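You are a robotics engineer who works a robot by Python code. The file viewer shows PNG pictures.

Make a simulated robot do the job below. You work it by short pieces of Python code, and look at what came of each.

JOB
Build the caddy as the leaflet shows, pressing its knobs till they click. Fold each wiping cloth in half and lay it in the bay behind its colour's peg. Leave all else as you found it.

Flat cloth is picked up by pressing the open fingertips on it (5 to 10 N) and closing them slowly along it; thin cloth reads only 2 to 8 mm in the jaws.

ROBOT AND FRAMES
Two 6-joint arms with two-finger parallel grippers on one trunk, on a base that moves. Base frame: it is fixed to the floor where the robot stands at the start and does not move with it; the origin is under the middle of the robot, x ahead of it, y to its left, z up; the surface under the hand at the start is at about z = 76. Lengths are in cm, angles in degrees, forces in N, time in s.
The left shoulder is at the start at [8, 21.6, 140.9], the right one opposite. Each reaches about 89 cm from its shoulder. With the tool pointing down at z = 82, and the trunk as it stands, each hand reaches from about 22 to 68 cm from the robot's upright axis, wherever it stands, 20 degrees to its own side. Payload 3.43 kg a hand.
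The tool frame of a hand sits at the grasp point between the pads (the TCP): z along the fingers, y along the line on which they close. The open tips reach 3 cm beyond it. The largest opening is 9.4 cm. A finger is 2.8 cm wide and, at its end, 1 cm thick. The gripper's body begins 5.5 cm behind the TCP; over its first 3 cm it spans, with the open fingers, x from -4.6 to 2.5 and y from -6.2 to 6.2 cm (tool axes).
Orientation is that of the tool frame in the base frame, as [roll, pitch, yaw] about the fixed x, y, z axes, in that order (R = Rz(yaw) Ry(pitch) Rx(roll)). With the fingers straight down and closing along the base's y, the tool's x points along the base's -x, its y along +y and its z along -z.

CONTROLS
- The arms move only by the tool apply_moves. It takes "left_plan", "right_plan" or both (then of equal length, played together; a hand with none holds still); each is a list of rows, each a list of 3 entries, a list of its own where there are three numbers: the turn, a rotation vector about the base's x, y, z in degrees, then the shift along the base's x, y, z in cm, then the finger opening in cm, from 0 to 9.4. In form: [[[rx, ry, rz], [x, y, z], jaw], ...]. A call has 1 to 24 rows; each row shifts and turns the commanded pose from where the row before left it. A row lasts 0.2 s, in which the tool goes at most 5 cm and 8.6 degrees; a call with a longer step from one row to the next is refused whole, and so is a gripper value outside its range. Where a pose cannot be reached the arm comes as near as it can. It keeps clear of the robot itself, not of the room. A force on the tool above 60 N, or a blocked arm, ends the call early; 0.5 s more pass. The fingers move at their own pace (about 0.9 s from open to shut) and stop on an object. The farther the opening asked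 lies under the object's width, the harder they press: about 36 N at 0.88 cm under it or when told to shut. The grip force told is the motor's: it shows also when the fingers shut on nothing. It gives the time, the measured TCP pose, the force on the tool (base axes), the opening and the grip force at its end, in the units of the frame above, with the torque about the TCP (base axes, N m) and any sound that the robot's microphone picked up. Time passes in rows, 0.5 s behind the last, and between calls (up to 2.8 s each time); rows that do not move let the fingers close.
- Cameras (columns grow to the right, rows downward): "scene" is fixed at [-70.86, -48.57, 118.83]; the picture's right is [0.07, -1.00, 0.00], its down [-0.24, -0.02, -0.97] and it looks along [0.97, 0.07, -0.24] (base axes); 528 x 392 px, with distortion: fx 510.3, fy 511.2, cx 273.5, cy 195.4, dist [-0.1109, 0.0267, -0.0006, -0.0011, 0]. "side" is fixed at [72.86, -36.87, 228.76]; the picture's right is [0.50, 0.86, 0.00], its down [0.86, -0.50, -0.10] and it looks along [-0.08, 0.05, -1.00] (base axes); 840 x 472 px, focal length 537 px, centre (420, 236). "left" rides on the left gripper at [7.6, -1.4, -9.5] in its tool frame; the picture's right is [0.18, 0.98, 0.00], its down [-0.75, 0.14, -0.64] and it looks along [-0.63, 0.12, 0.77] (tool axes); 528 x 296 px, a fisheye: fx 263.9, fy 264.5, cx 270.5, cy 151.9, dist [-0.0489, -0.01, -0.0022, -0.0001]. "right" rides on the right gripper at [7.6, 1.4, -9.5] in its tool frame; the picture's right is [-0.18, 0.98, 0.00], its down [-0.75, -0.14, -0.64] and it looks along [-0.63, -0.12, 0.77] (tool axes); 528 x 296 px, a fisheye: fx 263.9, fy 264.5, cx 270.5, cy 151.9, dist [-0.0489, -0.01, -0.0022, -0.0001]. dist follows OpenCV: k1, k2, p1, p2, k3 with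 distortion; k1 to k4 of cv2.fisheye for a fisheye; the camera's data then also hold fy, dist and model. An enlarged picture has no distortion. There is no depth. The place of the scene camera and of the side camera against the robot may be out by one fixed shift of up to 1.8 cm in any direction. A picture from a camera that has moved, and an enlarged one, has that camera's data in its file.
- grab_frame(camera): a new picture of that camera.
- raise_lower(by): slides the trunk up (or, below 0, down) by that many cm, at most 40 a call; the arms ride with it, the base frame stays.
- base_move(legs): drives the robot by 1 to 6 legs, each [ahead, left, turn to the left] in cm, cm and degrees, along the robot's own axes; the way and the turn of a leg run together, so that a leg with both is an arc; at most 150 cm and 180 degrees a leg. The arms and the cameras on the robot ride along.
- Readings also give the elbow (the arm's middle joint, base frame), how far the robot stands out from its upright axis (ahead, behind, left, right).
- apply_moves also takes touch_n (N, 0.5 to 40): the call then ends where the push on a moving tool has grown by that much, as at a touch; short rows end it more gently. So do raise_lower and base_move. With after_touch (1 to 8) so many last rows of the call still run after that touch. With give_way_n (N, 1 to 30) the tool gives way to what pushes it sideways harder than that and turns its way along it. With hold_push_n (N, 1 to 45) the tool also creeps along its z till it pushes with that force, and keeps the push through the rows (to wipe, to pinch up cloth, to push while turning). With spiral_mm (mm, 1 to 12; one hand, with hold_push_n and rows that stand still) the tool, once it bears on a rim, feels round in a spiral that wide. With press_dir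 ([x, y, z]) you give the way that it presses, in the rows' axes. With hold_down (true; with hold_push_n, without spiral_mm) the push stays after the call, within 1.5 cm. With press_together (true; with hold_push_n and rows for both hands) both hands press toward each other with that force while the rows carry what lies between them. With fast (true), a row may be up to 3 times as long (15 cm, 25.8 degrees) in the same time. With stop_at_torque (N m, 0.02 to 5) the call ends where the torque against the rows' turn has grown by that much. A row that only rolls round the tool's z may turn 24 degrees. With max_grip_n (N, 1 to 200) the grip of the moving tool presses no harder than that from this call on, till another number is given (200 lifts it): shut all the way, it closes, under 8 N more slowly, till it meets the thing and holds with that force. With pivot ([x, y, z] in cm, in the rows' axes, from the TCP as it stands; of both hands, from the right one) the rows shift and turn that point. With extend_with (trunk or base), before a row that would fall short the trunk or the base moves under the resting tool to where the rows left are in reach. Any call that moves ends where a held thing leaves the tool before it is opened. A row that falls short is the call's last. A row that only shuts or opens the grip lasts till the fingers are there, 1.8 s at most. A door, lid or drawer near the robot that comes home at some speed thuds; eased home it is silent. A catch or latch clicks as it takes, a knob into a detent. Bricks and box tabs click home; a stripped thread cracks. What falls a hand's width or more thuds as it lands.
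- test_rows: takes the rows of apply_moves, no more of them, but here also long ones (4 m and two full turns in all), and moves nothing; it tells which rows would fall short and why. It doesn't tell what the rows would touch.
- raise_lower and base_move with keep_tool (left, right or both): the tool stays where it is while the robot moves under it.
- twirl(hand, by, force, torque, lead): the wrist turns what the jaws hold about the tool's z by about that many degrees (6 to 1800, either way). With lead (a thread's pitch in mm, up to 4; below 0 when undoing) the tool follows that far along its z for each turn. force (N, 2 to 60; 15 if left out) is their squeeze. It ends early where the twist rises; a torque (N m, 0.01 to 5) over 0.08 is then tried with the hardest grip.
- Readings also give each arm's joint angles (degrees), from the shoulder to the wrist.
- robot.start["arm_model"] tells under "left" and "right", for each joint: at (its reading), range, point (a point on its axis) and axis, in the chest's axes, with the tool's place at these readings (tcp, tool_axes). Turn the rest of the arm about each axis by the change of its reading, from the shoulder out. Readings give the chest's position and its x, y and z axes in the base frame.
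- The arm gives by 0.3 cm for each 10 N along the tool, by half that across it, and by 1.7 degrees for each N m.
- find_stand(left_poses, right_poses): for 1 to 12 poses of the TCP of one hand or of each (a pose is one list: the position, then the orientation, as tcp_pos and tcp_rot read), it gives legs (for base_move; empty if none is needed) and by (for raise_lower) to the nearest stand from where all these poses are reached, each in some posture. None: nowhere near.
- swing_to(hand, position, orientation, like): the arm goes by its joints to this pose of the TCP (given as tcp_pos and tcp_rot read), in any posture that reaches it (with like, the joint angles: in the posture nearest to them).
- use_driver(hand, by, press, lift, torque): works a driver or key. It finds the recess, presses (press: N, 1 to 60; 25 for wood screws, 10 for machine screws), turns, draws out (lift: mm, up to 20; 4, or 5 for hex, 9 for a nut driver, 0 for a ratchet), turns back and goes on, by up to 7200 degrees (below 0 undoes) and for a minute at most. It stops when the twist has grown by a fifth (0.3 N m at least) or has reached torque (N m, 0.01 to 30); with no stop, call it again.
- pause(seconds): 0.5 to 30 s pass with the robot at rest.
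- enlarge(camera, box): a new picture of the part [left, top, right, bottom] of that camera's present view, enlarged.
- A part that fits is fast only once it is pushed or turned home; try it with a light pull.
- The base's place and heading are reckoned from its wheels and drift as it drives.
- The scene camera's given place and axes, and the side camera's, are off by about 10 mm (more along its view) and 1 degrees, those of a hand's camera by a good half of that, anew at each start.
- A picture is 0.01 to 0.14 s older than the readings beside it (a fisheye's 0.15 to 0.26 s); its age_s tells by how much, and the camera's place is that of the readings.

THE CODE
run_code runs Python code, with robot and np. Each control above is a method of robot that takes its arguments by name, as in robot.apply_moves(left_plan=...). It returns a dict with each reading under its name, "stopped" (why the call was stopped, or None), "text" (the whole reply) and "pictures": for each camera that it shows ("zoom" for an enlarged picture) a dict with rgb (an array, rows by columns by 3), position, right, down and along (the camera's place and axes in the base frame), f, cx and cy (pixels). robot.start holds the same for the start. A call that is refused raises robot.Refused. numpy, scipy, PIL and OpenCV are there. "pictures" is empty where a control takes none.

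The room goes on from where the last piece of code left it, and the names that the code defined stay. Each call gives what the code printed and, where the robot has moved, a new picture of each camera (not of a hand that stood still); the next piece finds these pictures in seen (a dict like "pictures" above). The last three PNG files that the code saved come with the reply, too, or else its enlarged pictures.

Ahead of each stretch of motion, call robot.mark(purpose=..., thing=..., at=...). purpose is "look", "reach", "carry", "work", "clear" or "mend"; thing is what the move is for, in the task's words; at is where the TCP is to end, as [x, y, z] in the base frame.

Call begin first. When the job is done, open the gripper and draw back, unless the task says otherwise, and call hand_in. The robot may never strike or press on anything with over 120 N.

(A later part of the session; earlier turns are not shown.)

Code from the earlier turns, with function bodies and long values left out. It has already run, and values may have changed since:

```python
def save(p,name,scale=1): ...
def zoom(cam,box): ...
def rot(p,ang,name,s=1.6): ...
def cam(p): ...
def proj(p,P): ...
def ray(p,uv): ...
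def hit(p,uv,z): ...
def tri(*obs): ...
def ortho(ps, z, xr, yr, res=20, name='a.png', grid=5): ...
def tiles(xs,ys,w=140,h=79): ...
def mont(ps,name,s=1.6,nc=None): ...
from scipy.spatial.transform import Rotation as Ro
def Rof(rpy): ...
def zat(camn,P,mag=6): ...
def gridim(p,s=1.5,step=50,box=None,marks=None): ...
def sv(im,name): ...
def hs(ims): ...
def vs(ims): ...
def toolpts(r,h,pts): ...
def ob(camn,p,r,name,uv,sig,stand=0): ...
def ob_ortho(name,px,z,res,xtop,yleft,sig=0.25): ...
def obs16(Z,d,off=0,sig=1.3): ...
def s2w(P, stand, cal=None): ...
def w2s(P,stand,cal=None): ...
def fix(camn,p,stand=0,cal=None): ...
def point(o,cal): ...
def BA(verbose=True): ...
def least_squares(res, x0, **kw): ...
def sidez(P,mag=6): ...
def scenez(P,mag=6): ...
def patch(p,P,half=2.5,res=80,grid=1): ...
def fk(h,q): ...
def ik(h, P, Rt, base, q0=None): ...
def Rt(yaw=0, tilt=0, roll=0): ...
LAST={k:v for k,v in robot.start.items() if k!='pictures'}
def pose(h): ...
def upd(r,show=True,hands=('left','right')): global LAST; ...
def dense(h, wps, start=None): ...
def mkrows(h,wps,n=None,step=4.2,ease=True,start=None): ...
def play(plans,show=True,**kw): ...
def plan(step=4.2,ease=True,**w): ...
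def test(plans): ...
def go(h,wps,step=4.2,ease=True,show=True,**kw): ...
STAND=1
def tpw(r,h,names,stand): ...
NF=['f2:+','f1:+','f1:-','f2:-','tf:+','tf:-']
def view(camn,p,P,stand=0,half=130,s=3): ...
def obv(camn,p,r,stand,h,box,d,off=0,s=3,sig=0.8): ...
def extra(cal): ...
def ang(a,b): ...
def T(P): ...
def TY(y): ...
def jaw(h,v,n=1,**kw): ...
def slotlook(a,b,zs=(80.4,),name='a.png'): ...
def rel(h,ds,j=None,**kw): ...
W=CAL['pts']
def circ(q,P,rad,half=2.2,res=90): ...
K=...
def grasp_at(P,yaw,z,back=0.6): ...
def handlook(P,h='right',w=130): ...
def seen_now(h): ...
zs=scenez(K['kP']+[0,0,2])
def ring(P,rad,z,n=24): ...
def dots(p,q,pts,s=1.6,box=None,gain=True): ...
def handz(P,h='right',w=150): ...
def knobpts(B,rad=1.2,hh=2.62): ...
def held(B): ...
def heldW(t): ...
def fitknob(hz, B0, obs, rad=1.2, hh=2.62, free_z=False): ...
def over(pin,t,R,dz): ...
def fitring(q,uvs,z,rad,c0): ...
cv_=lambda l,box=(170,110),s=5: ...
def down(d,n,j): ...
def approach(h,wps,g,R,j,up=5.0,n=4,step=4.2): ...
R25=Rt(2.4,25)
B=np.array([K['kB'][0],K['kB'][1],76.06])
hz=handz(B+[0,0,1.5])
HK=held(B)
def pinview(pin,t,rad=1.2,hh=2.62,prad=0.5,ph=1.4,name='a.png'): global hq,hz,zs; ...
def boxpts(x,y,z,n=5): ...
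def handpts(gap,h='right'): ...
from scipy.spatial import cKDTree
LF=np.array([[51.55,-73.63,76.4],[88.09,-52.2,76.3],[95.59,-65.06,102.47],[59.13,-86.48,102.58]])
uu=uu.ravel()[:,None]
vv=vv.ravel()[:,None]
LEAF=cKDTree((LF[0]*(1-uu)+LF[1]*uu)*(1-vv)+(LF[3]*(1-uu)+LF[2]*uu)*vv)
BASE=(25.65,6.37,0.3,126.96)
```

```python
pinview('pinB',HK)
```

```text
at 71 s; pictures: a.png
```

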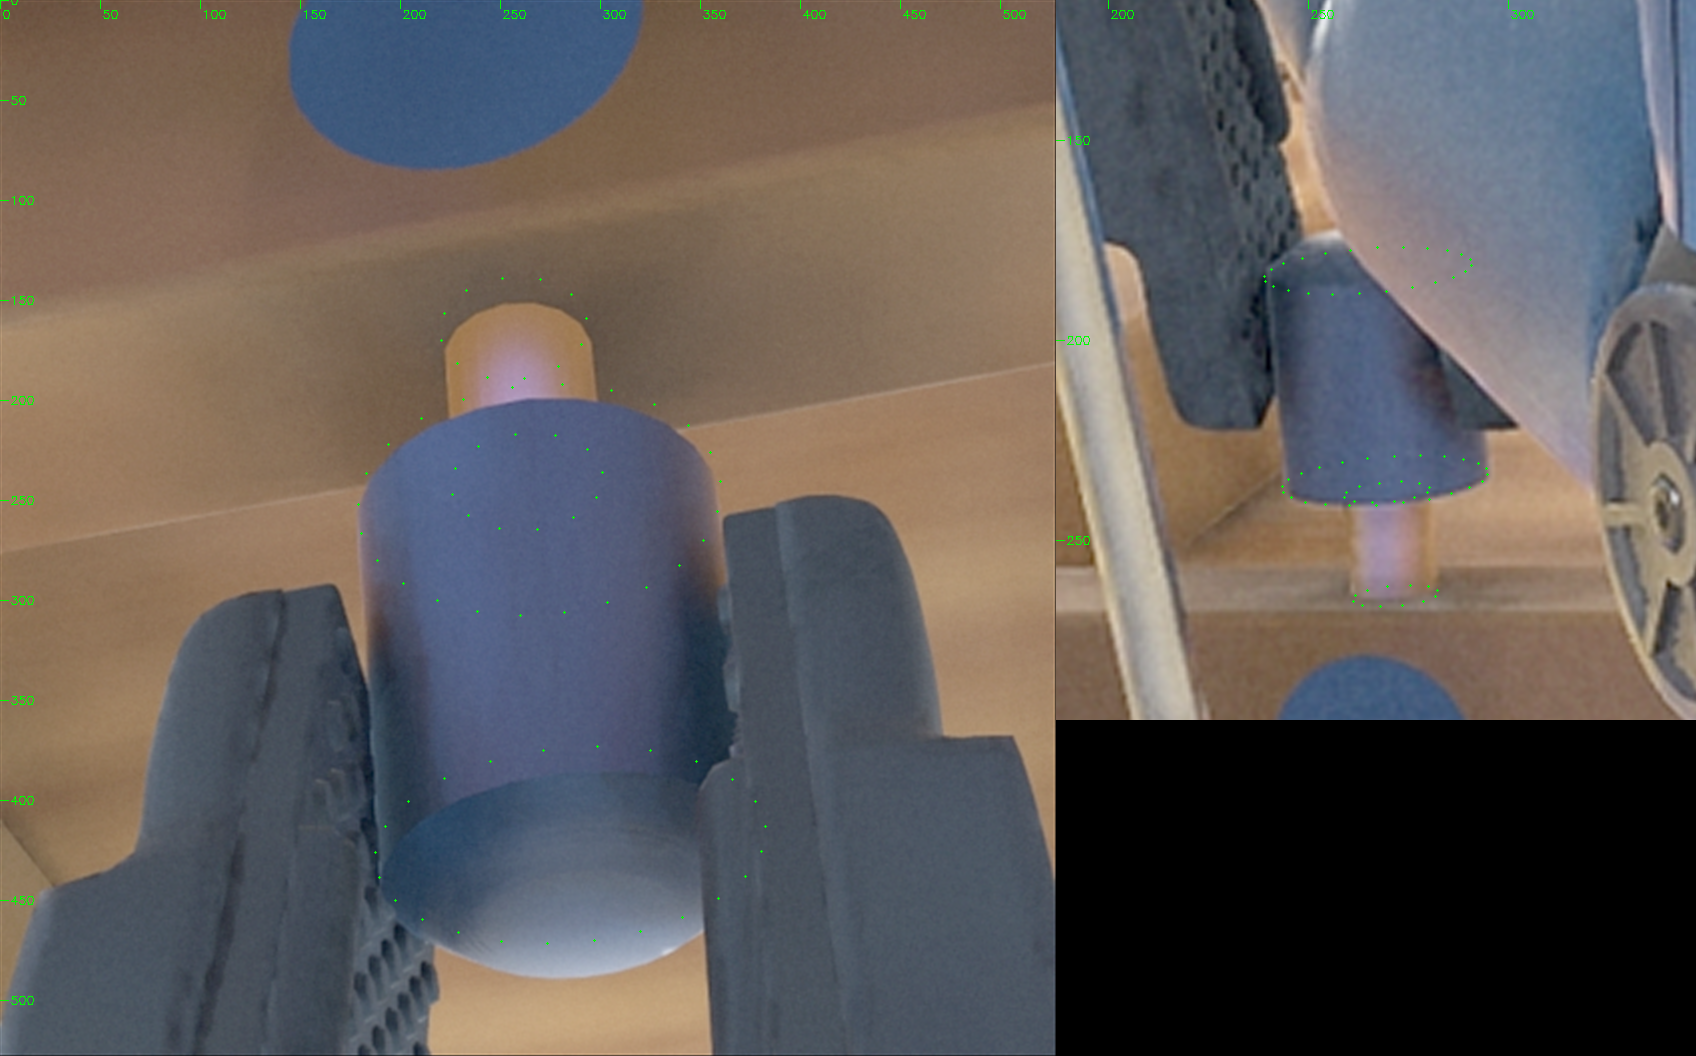

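```python
h2=lambda l:[(a/2,b/2) for a,b in l]
print(fitring(hq,h2([(522,302),(480,312),(455,332),(560,309),(585,331)]),80.41,0.5,K['pinB']),K['pinB'])
hw=heldW(HK); print(fitring(hq,h2([(545,398),(470,409),(400,447),(368,482),(630,408),(690,438)]),hw[2],1.2,hw),hw)
sv(dots(hz,hq,np.zeros((0,3)),5,box=(160,130,380,280)),'a.png')
```

```text
(array([67.27,  6.02]), array([ 0.  , -0.  , -0.  ,  0.  , -0.01])) [67.03  6.02 81.81]
(array([67.27,  6.07]), array([-0.01,  0.01, -0.  ,  0.01, -0.  ,  0.01])) [67.16  6.08 81.82]
at 71 s; pictures: a.png
```

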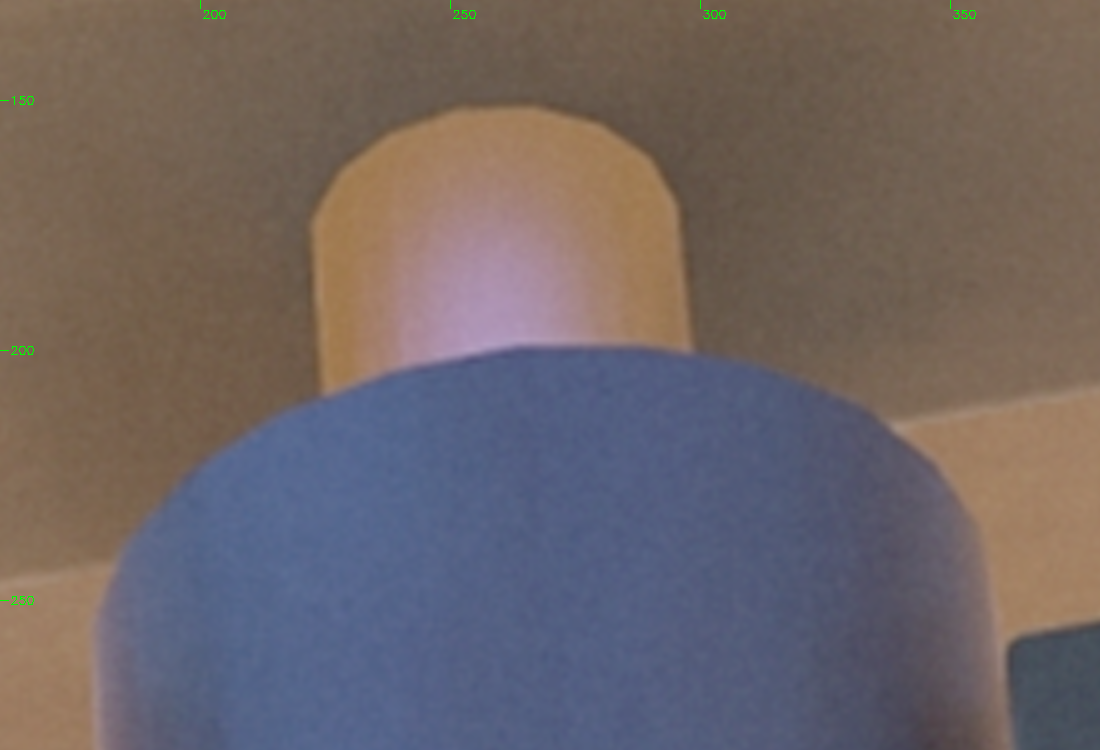

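```python
r=rel('right',[[-0.15,-0.04,0.03]],show=False)
r=rel('right',[[0,0,0]]*3,hold_push_n=10,spiral_mm=2,press_dir=[0,0,-1])
pinview('pinB',HK)
```

```text
right pos [65.77, 6.09, 84.58] rot [-179.1, 25.2, -176.5] F [-0.4, -12.1, 10.4] T [0.0, -0.12, 0.03] gap 2.27 grip 35.8
  t 89.8 chest [25.57, 6.2, 126.96] stopped: None | right joints allow a turn about the tool's z of: [140.0, -200.0] / the right tool went since the first touch: [0.03, 0.15, 0.0]
at 90 s; pictures: scene, right, side, a.png
```

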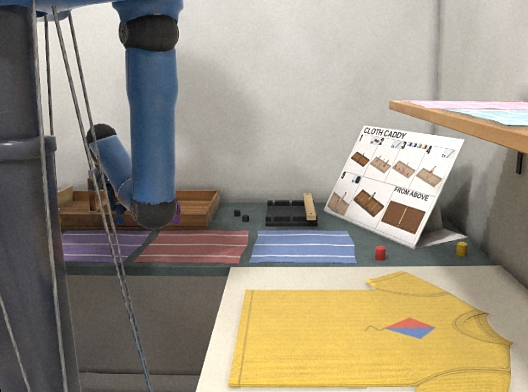

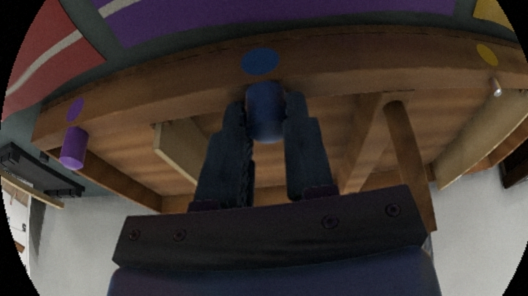

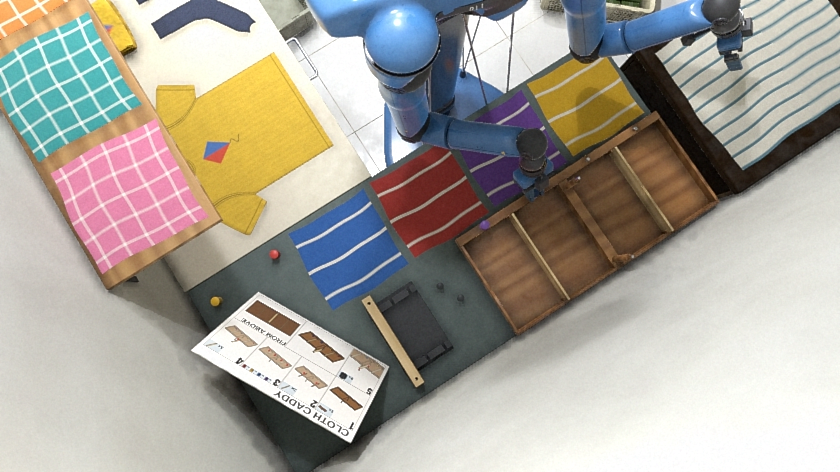

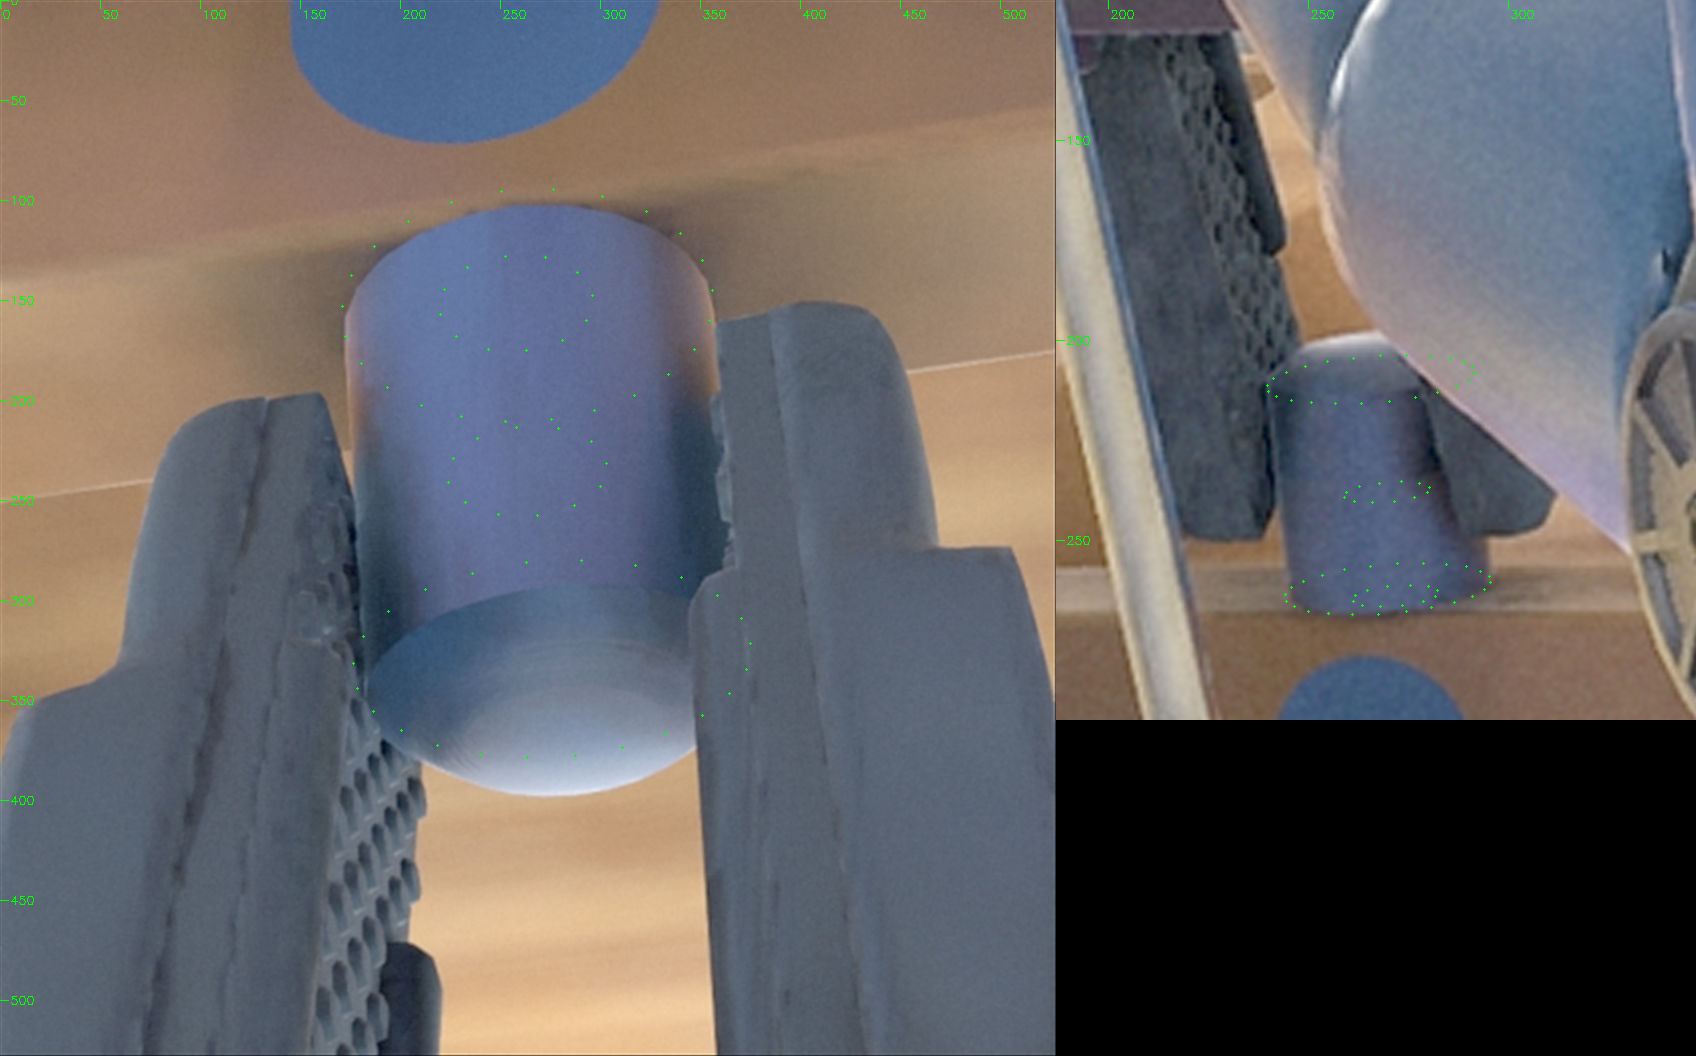

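```python
robot.mark(purpose='clear',thing='blue peg',at=[65.5,6,89])
r=play({'right':[[[0,0,0],[0,-0.5,0.42],0],[[0,0,0],[0,0,0],4.8]]})
def sim(h,rows,start=None):
    p,R=start or pose(h); out=[]
    for rv,d,j in rows:
        p=p+np.array(d); R=Ro.from_rotvec(np.radians(rv)).as_matrix()@R; out.append((p,R,j))
    return out
def shelfd(P):
    Q=(P-[39.3,-64.1,0])@Ro.from_euler('z',2.4,degrees=True).as_matrix()
    d=np.stack([np.maximum(Q[:,0],0),np.maximum(Q[:,1],0),np.maximum(np.maximum(110.2-Q[:,2],Q[:,2]-113),0)],1); return np.linalg.norm(d,axis=1)
def curbase():
    c=LAST['chest position']; ax=np.array(LAST['chest axes']); return (c[0],c[1],np.degrees(np.arctan2(ax[0][1],ax[0][0])),c[2])
def postd(P):
    return min(np.sqrt(np.maximum(np.hypot(P[:,0]-W[n][0],P[:,1]-W[n][1])-1,0)**2+np.maximum(P[:,2]-92.4,0)**2).min() for n in('postN','postF'))
def check(h,rows,start=None,every=1):
    q=np.array(LAST[h+'_joint angles']); b=curbase()
    for i,(p,R,j) in enumerate(sim(h,rows,start)):
        q,e,pts=ik(h,p,R,b,q); P=s2w(p+handpts(j,h)@R.T,STAND); A=np.vstack([np.linspace(pts[1],pts[3],8),np.linspace(pts[3],pts[5],8)])
        if i%every==0 or e>0.1: print(i,p.round(0),'e%.1f'%e,q.round(0),'leaf %.1f shelf %.1f post %.1f'%(LEAF.query(P)[0].min(),min(shelfd(P).min(),shelfd(A).min()-5),min(postd(P),postd(A)-5)))
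RY=Rt(-66,32); gY=grasp_at(K['kY'],-66,80.15,0.9); p=pose('right')[0]
rows=approach('right',[(p+[-0.3,0,3.6],R25),([67,-10,90],Rt(-5,27)),([62,-38,88.5],Rt(-35,30)),([47.5,-62,86],Rt(-62,32)),([45.6,-76,85.2],RY)],gY,RY,4.8,up=4.6)
print(len(rows)); check('right',rows)
sv(hs([circ(fix('side',sidez(K[n])),K[n]-[0,0,0.1],0.5) for n in ['pinY','pinR']]),'b.png')
```

```text
right pos [65.85, 6.02, 84.7] rot [-179.6, 24.8, -176.2] F [0.6, 0.2, 0.9] T [0.02, -0.05, -0.05] gap 4.78 grip 0.1
  t 90.8 chest [25.67, 6.4, 126.96] stopped: None | right joints allow a turn about the tool's z of: [140.0, -200.0]
32
0 [66.  6. 87.] e0.0 [ -42.   -1.    0.  126.  -16. -105.   32.] leaf 58.9 shelf 44.9 post 4.9
1 [66.  5. 89.] e0.0 [ -41.   -0.    0.  128.  -17. -107.   32.] leaf 58.5 shelf 44.9 post 5.4
2 [66.  2. 89.] e0.0 [ -37.   -2.    0.  131.  -16. -108.   30.] leaf 55.7 shelf 44.7 post 8.2
3 [66. -2. 90.] e0.0 [ -29.   -5.    0.  135.  -14. -107.   25.] leaf 51.5 shelf 44.3 post 12.4
4 [67. -7. 90.] e0.0 [ -20.   -7.    0.  138.  -11. -105.   19.] leaf 47.1 shelf 44.0 post 16.9
5 [ 67. -11.  90.] e0.0 [ -12.   -9.    0.  139.   -8. -104.   14.] leaf 43.5 shelf 44.0 post 20.8
6 [ 67. -15.  90.] e0.0 [  -5.  -10.    0.  140.   -7. -103.   12.] leaf 40.4 shelf 44.1 post 24.2
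7 [ 66. -18.  90.] e0.0 [   2.  -11.    0.  141.   -6. -102.    9.] leaf 37.5 shelf 44.3 post 27.6
8 [ 66. -22.  90.] e0.0 [  10.  -12.    0.  141.   -4. -101.    6.] leaf 34.8 shelf 42.9 post 31.0
9 [ 65. -26.  89.] e0.0 [ 17. -12.   0. 140.  -2. -99.   3.] leaf 32.1 shelf 40.4 post 34.4
10 [ 64. -29.  89.] e0.0 [ 25. -12.   0. 139.  -1. -98.   1.] leaf 29.5 shelf 37.4 post 37.7
11 [ 63. -33.  89.] e0.0 [ 32. -11.   0. 138.   1. -97.  -2.] leaf 27.1 shelf 34.4 post 39.5
12 [ 62. -36.  89.] e0.0 [ 38.  -9.   0. 136.   2. -96.  -4.] leaf 24.8 shelf 31.5 post 40.4
13 [ 61. -40.  88.] e0.0 [ 44.  -8.   0. 133.   3. -96.  -5.] leaf 22.6 shelf 28.8 post 41.0
14 [ 60. -43.  88.] e0.0 [ 50.  -6.   0. 131.   4. -95.  -7.] leaf 20.9 shelf 25.9 post 41.2
15 [ 58. -46.  88.] e0.0 [ 56.  -5.   0. 129.   6. -94. -10.] leaf 19.5 shelf 22.9 post 41.2
16 [ 55. -49.  87.] e0.0 [ 61.  -4.   0. 127.   7. -93. -12.] leaf 18.2 shelf 20.0 post 41.5
17 [ 53. -52.  87.] e0.0 [ 67.  -2.   0. 124.   8. -92. -13.] leaf 17.0 shelf 17.1 post 42.0
18 [ 51. -55.  87.] e0.0 [ 71.   1.   0. 121.   8. -91. -14.] leaf 15.6 shelf 14.3 post 42.7
19 [ 49. -58.  86.] e0.0 [ 75.   4.   0. 116.   9. -89. -14.] leaf 14.1 shelf 11.6 post 43.7
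20 [ 48. -62.  86.] e0.0 [ 77.   7.   0. 111.   8. -87. -13.] leaf 11.9 shelf 9.1 post 45.0
21 [ 47. -65.  86.] e0.0 [ 79.  12.   0. 105.   8. -86. -14.] leaf 9.5 shelf 6.4 post 46.5
22 [ 46. -69.  86.] e0.0 [ 80.  17.   0.  97.   8. -83. -15.] leaf 6.8 shelf 4.0 post 48.0
23 [ 46. -73.  85.] e0.0 [ 81.  22.   0.  88.   9. -80. -15.] leaf 4.2 shelf 2.8 post 49.5
24 [ 46. -76.  85.] e0.0 [ 82.  28.   0.  79.   8. -76. -15.] leaf 3.3 shelf 2.8 post 50.7
25 [ 46. -80.  85.] e0.0 [ 82.  35.   0.  68.   9. -71. -16.] leaf 3.8 shelf 3.1 post 51.7
26 [ 47. -82.  85.] e0.0 [ 81.  40.   0.  58.   9. -67. -16.] leaf 4.1 shelf 3.4 post 52.3
27 [ 47. -84.  85.] e0.0 [ 81.  43.   0.  52.   9. -64. -17.] leaf 3.8 shelf 3.2 post 52.5
28 [ 47. -84.  83.] e0.0 [ 81.  43.   0.  49.   9. -61. -17.] leaf 3.6 shelf 4.2 post 52.5
29 [ 47. -84.  82.] e0.0 [ 81.  43.   0.  46.   9. -59. -18.] leaf 3.5 shelf 5.1 post 52.5
30 [ 47. -84.  81.] e0.0 [ 81.  44.   0.  44.   9. -57. -18.] leaf 3.4 shelf 5.5 post 52.6
31 [ 47. -84.  80.] e0.0 [ 81.  44.   0.  41.  10. -55. -18.] leaf 3.3 shelf 5.8 post 52.6
at 91 s; pictures: scene, right, side, b.png
```

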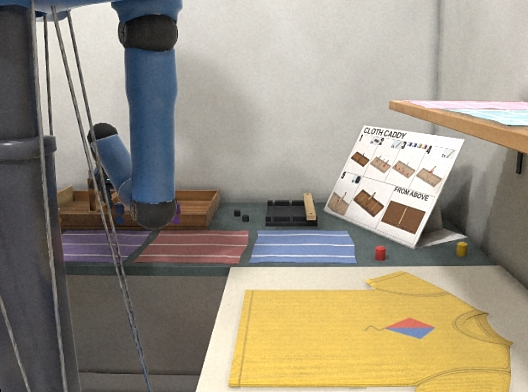

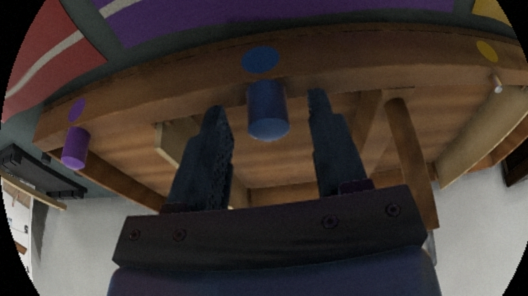

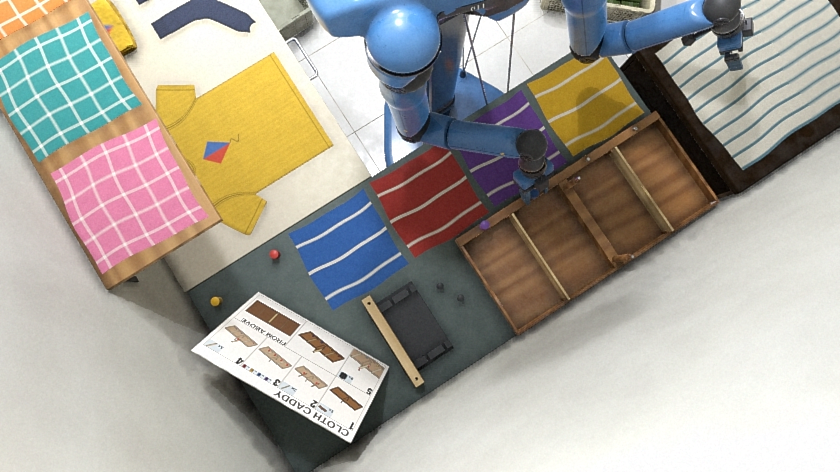

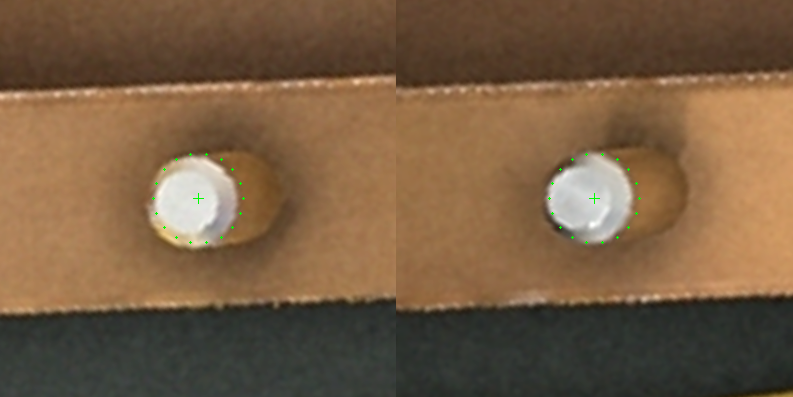

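```python
K['pinY']+=[-0.03,0.03,0]; K['pinR']+=[0,0.02,0]
wps=[(p+[-0.3,0,3.8],R25),([67,-10,90],Rt(-5,27)),([61,-38,88.5],Rt(-35,30)),([47.5,-62,86],Rt(-62,32)),([45.4,-76,85.0],RY),(gY+[0,0,4.4],RY)]
rows=mkrows('right',wps,n=24); print(max(np.linalg.norm(r_[1]) for r_ in rows),test({'right':rows}))
robot.mark(purpose='reach',thing='yellow peg',at=gY.tolist())
r=play({'right':rows})
if not r['stopped']:
    r=play({'right':down(gY-pose('right')[0],4,4.8)+[[[0,0,0],[0,0,0],4.8]]}); print(gY)
B=np.array([K['kY'][0],K['kY'][1],76.06])
hz=handz(B+[0,0,1.5]); zs=scenez(B+[0,3,5]); sv(hs([dots(hz,fix('right',hz,STAND),knobpts(B),1.6),dots(zs,fix('scene',zs),knobpts(B),2)]),'a.png')
RY1=dict(LAST); Y1t=sidez(pose('right')[0]+[0,3,4]); sv(view('side',Y1t,tpw(RY1,'right',NF,1)),'c.png')
```

```text
5.642425016603278 every row is in reach
Traceback (most recent call last):
  File "code52", line 6, in <module>
    r=play({'right':rows})
  File "code13", line 44, in play
    r=robot.apply_moves(**{h+'_plan':v[a:b] for h,v in plans.items()},**kw)
Refused: row 4 steps farther than a row can; nothing moved
at 91 s; pictures: scene, side
```

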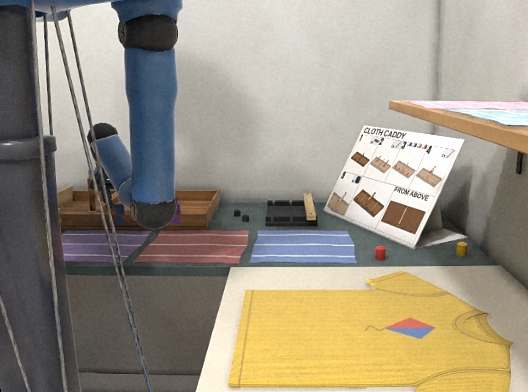

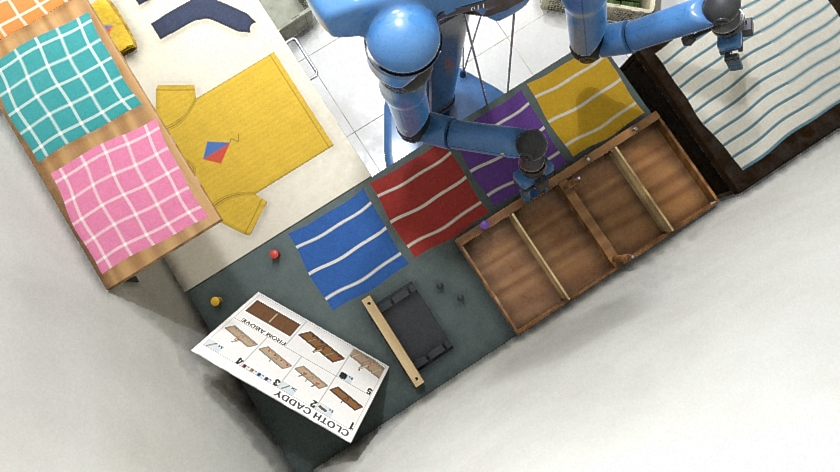

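```python
def mkrows(h,wps,n=None,step=4.2,ease=True,start=None):
    s,fp,fr,fj=dense(h,wps,start); tt=np.linspace(0,s[-1],600); P=fp(tt); R=fr(tt)
    ds=np.maximum(np.linalg.norm(np.diff(P,axis=0),axis=1),np.degrees((R[1:]*R[:-1].inv()).magnitude())*0.58)+1e-6
    a=np.concatenate([[0],np.cumsum(ds)]); L=a[-1]
    def build(n):
        w=np.ones(n)
        if ease and n>=4: w[0]=0.6; w[-1]=0.35; w[-2]=0.7
        t=np.concatenate([[0],np.cumsum(w)]); t=np.interp(t/t[-1]*L,a,tt)
        P=fp(t);R=fr(t);J=fj(t)
        return [[list(map(float,np.degrees((R[i+1]*R[i].inv()).as_rotvec()))),list(map(float,P[i+1]-P[i])),float(np.clip(J[i+1],0,9.4))] for i in range(n)]
    if n is not None: return build(n)
    n=max(1,int(np.ceil(L/step)))
    while True:
        rows=build(n)
        if max(np.linalg.norm(r[1]) for r in rows)<=min(4.95,step*1.1) and max(np.linalg.norm(r[0]) for r in rows)<=8.5: return rows
        n+=1
rows=mkrows('right',wps,step=4.7); print(len(rows),max(np.linalg.norm(r_[1]) for r_ in rows),test({'right':rows}))
robot.mark(purpose='reach',thing='yellow peg',at=gY.tolist())
r=play({'right':rows})
if not r['stopped']:
    r=play({'right':down(gY-pose('right')[0],4,4.8)+[[[0,0,0],[0,0,0],4.8]]}); print(gY)
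B=np.array([K['kY'][0],K['kY'][1],76.06])
hz=handz(B+[0,0,1.5]); zs=scenez(B+[0,3,5]); sv(hs([dots(hz,fix('right',hz,STAND),knobpts(B),1.6),dots(zs,fix('scene',zs),knobpts(B),2)]),'a.png')
RY1=dict(LAST); Y1t=sidez(pose('right')[0]+[0,3,4]); sv(view('side',Y1t,tpw(RY1,'right',NF,1)),'c.png')
```

```text
22 4.7933708915992455 every row is in reach
right pos [47.38, -83.63, 84.58] rot [179.9, 32.0, 114.2] F [-0.7, -0.1, -1.4] T [-0.09, -0.17, -0.12] gap 4.78 grip 0.1
  t 95.8 chest [25.64, 6.37, 126.96] stopped: None | right joints allow a turn about the tool's z of: [190.0, -150.0]
right pos [47.52, -83.72, 80.14] rot [179.9, 32.0, 114.2] F [1.0, -0.2, -0.9] T [-0.19, 0.1, -0.12] gap 4.78 grip 0.0
  t 97.0 chest [25.65, 6.34, 126.96] stopped: None | right joints allow a turn about the tool's z of: [190.0, -150.0]
[ 47.47 -83.63  80.15]
side box (np.int64(235), np.int64(145), np.int64(495), np.int64(405)) pred [[430.5, 304.5], [398.2, 280.9], [318.7, 222.5], [286.4, 198.6], [418.7, 352.6], [334.6, 290.7]]
at 97 s; pictures: scene, right, side, a.png, c.png
```

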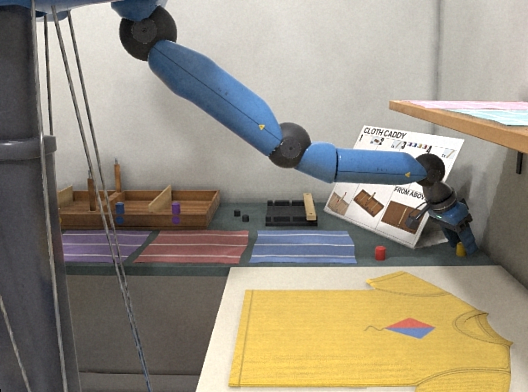

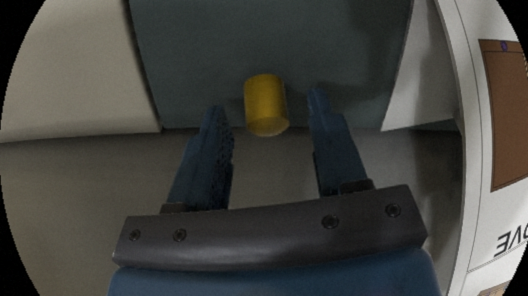

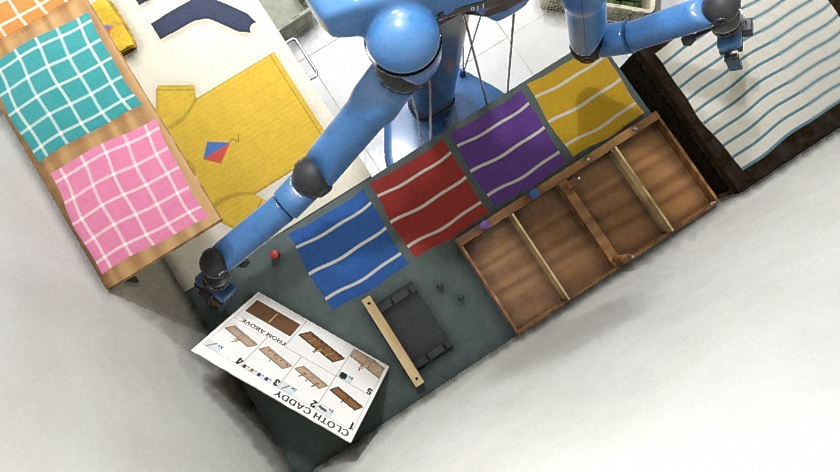

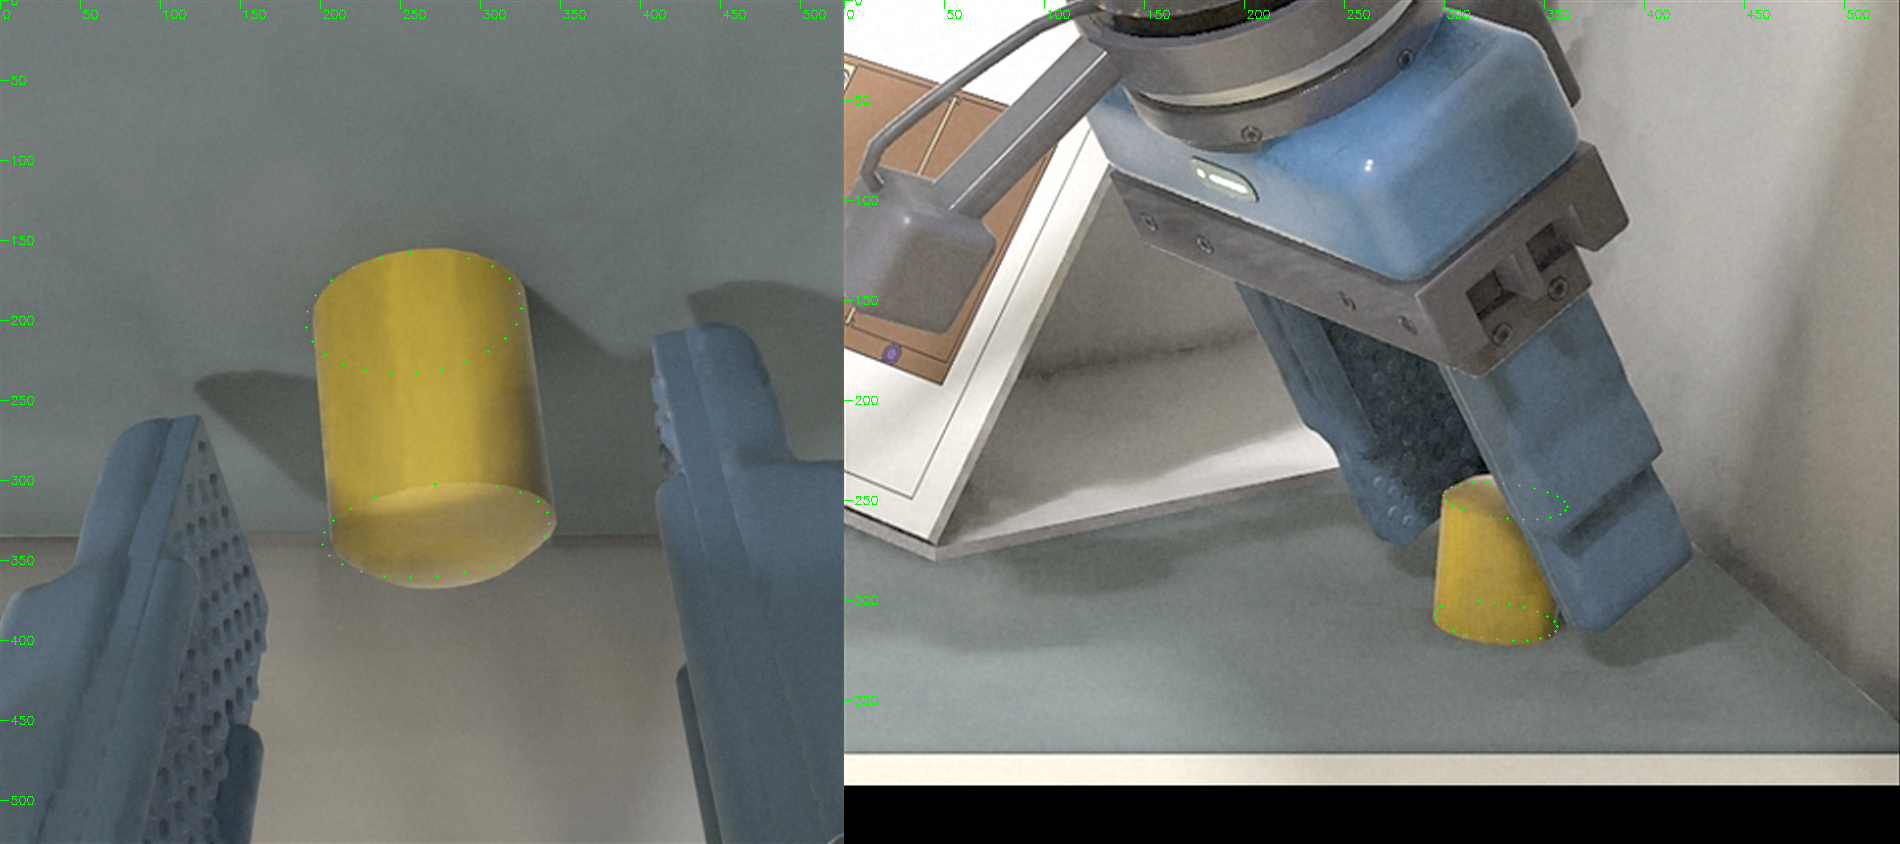

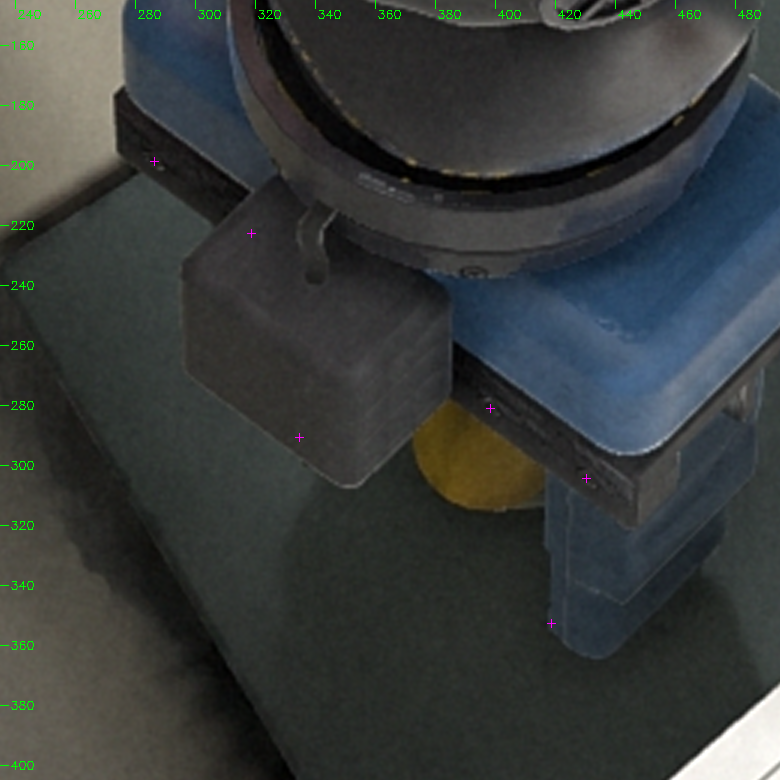

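```python
r=jaw('right',0); HK=held(B); print(HK); HK[1]=0
p=pose('right')[0]; RYp=Rt(15,32); hv=over('pinY',HK,RYp,0.5)
wps=[(p+[-0.3,0.6,3.4],None),([45.6,-76,85.0],RY),([48,-60,86.8],Rt(-60,32)),([60,-36,88],Rt(-35,32)),([64,-10,89.3],Rt(-8,32)),([61.5,13,89.3],Rt(10,32)),(hv+[-0.8,-1.0,1.8],RYp),(hv,RYp)]
rows=mkrows('right',wps,step=4.7); print(len(rows)); check('right',rows,every=2)
```

```text
right pos [47.54, -83.71, 80.15] rot [179.9, 32.0, 114.2] F [1.3, -0.9, -0.7] T [0.11, -0.09, 0.05] gap 2.27 grip 36.0
  t 98.2 chest [25.65, 6.35, 126.96] stopped: None | right joints allow a turn about the tool's z of: [190.0, -150.0]
[ 1.49 -0.04  3.89]
25
0 [ 47. -83.  83.] e0.0 [ 81.  42.   0.  51.   9. -62. -17.] leaf 3.6 shelf 4.4 post 52.5
2 [ 46. -74.  85.] e0.0 [ 82.  25.   0.  85.   9. -78. -16.] leaf 5.3 shelf 2.8 post 50.1
4 [ 47. -65.  86.] e0.0 [ 79.  11.   0. 107.   9. -87. -15.] leaf 10.4 shelf 6.5 post 46.3
6 [ 50. -55.  87.] e0.0 [ 73.  -0.   0. 122.   9. -91. -15.] leaf 16.5 shelf 14.3 post 42.7
8 [ 55. -47.  88.] e0.0 [ 60.  -8.   0. 131.   7. -92. -12.] leaf 20.8 shelf 22.1 post 41.0
10 [ 59. -38.  88.] e0.0 [ 44. -14.   0. 137.   4. -92.  -6.] leaf 25.6 shelf 30.0 post 41.1
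12 [ 62. -28.  88.] e0.0 [ 24. -19.   0. 143.  -1. -91.   2.] leaf 32.6 shelf 37.9 post 37.1
14 [ 63. -19.  89.] e0.0 [  1. -20.   0. 144.  -8. -93.  13.] leaf 40.1 shelf 44.3 post 28.4
16 [64. -9. 89.] e0.0 [-22. -17.   0. 142. -15. -97.  23.] leaf 48.4 shelf 42.9 post 19.2
18 [63.  1. 89.] e0.0 [ -41.  -11.    0.  138.  -21. -101.   32.] leaf 57.9 shelf 43.1 post 11.4
20 [62. 11. 89.] e0.0 [ -55.   -2.    0.  129.  -23. -103.   37.] leaf 66.7 shelf 44.8 post 5.0
22 [63. 21. 89.] e0.0 [-60.   9.   0. 114. -23. -99.  38.] leaf 74.4 shelf 46.1 post 4.9
24 [65. 24. 86.] e0.0 [-60.  14.   0. 104. -22. -93.  39.] leaf 76.4 shelf 46.1 post 4.6
at 98 s; pictures: scene, right, side
```

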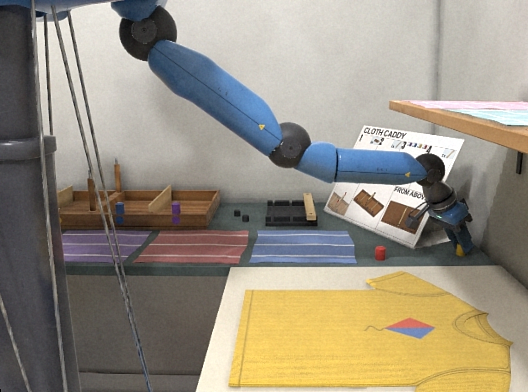

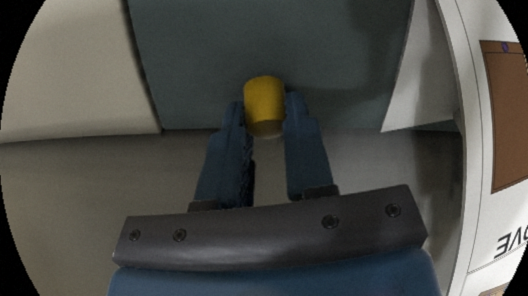

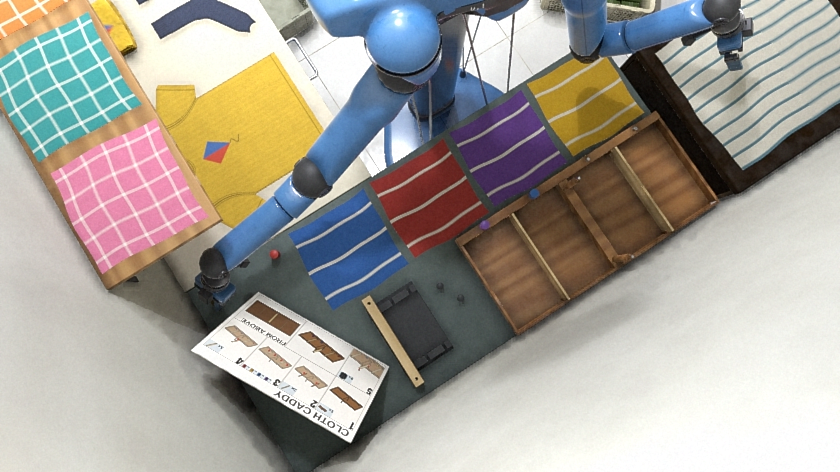

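```python
robot.mark(purpose='carry',thing='yellow peg',at=(hv-[0,0,1.8]).tolist())
r=go('right',[(p+[-0.3,0.6,3.4],None),([45.8,-78,84.8],RY)],step=3.2,show=False)
wps=[([48.5,-60,86.8],Rt(-60,32)),([63,-37,88],Rt(-35,32)),([67,-12,89.8],Rt(-8,32)),([62,13,89.5],Rt(10,32)),(hv+[-0.8,-1.0,1.8],RYp),(hv,RYp)]
rows=mkrows('right',wps,step=4.9); tx=test({'right':rows}); print(len(rows),tx)
if tx.startswith('every'):
    r=play({'right':rows}); upd(robot.pause(seconds=0.5),hands=('right',)); print(hv)
    pinview('pinY',HK,hh=2.7)
```

```text
24 right hand would fall short: row 21, 22, 23 (row 21: the arm would meet the robot's body; short by 1.7 cm and 1.0 degrees; no clear posture reaches the last pose from here; it does with the base 0.0 cm ahead and 10.0 to the left; it does with the tool turned by [-4.0, 14.0, 0.0] degrees about the base axes; with extend_with the robot looks for a place from which the rows are in reach)
at 99 s; pictures: scene, right, side
```

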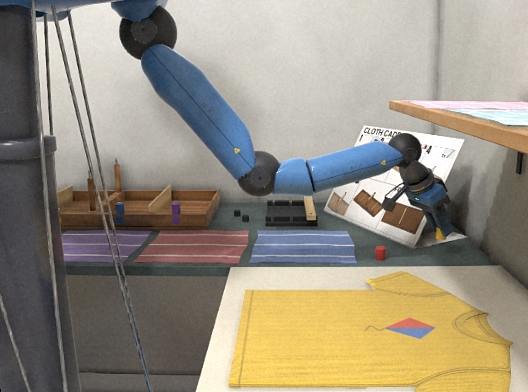

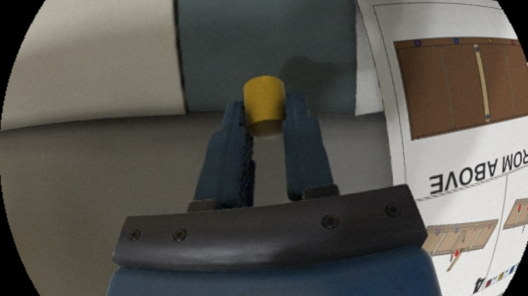

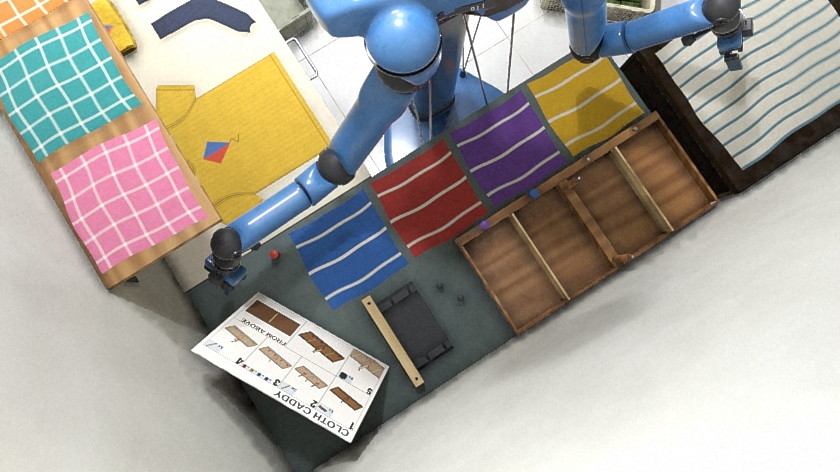

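```python
for yaw in (30,40,50):
    RYp=Rt(yaw,32); hv=over('pinY',HK,RYp,0.5)
    wps=[([48.5,-60,86.8],Rt(-60,32)),([63,-37,88],Rt(-33,32)),([66.5,-12,89.8],Rt(0,32)),([62.5,12,89.5],Rt(yaw-8,32)),(hv+[-1.3,-2.0,1.8],RYp),(hv,RYp)]
    rows=mkrows('right',wps,step=4.95); r2=mkrows('right',wps+[(hv-[0,0,2],RYp)],n=24); print(yaw,len(rows),test({'right':r2}))
    print([round(postd(s2w(p_+handpts(2.3)@R_.T,1)),1) for p_,R_,j in sim('right',rows)[-7:]], round(postd(s2w(hv-[0,0,2]+handpts(4.5)@RYp.T,1)),1))
```

```text
30 24 every row is in reach
[np.float64(10.8), np.float64(6.8), np.float64(4.3), np.float64(2.4), np.float64(3.7), np.float64(3.8), np.float64(3.9)] 3.9
40 24 every row is in reach
[np.float64(10.8), np.float64(6.9), np.float64(4.6), np.float64(2.2), np.float64(3.5), np.float64(3.3), np.float64(3.5)] 3.5
50 24 every row is in reach
[np.float64(10.7), np.float64(7.0), np.float64(4.6), np.float64(2.2), np.float64(3.0), np.float64(2.8), np.float64(2.8)] 2.8
at 99 s; pictures: scene, side
```

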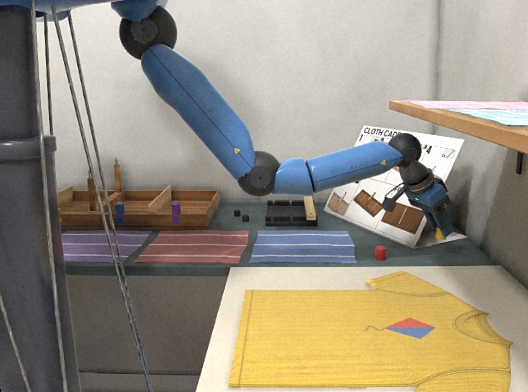

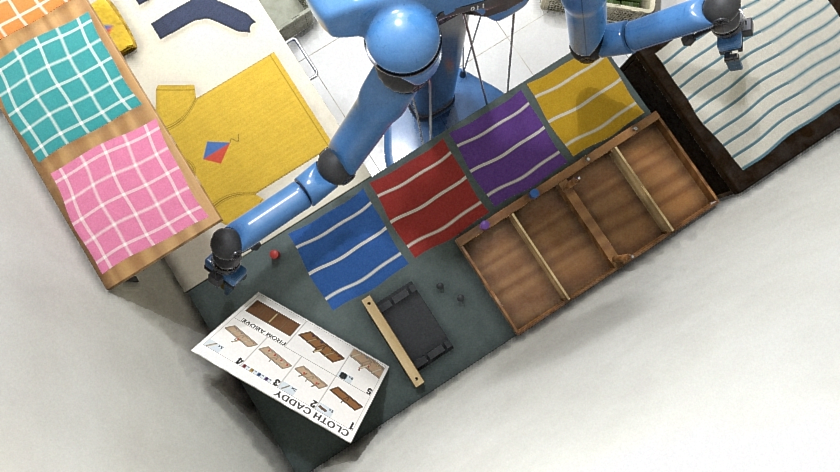

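```python
RYp=Rt(32,32); hv=over('pinY',HK,RYp,0.5)
wps=[([48.5,-60,86.8],Rt(-60,32)),([63,-37,88],Rt(-33,32)),([66,-12,89.8],Rt(0,32)),([61.7,12,89.8],Rt(27,32)),(hv+[-1.5,-2.0,1.8],RYp),(hv,RYp)]
rows=mkrows('right',wps,step=4.95); tx=test({'right':rows}); print(len(rows),tx)
if tx.startswith('every'):
    robot.mark(purpose='carry',thing='yellow peg',at=(hv-[0,0,1.8]).tolist())
    r=play({'right':rows}); upd(robot.pause(seconds=0.5),hands=('right',)); print(hv)
    pinview('pinY',HK,hh=2.7)
    RY2=dict(LAST); Y2t=sidez(pose('right')[0]+[-1,-1,2]); q=fix('side',Y2t); u=proj(q,K['pinY']).astype(int)
    sv(dots(Y2t,q,np.vstack([knobpts(heldW(HK),hh=2.7),ring(K['pinY'],.5,80.41),tpw(RY2,'right',NF,1)]),4,box=(u[0]-80,u[1]-120,u[0]+160,u[1]+80)),'b.png')
```

```text
24 every row is in reach
right pos [65.14, 23.96, 86.49] rot [-179.7, 31.8, -147.7] F [-1.5, -1.4, 1.2] T [0.18, -0.17, 0.11] gap 2.27 grip 36.0
  t 104.7 chest [25.66, 6.38, 126.96] stopped: None | right joints allow a turn about the tool's z of: [150.0, -190.0]
right pos [65.14, 23.98, 86.44] rot [-179.7, 31.8, -147.7] F [-1.4, -1.4, 0.9] T [0.19, -0.21, 0.08] gap 2.27 grip 36.0
  t 105.2 chest [25.66, 6.39, 126.96] stopped: None | 
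[65.16 23.95 86.4 ]
at 105 s; pictures: scene, right, side, a.png, b.png
```

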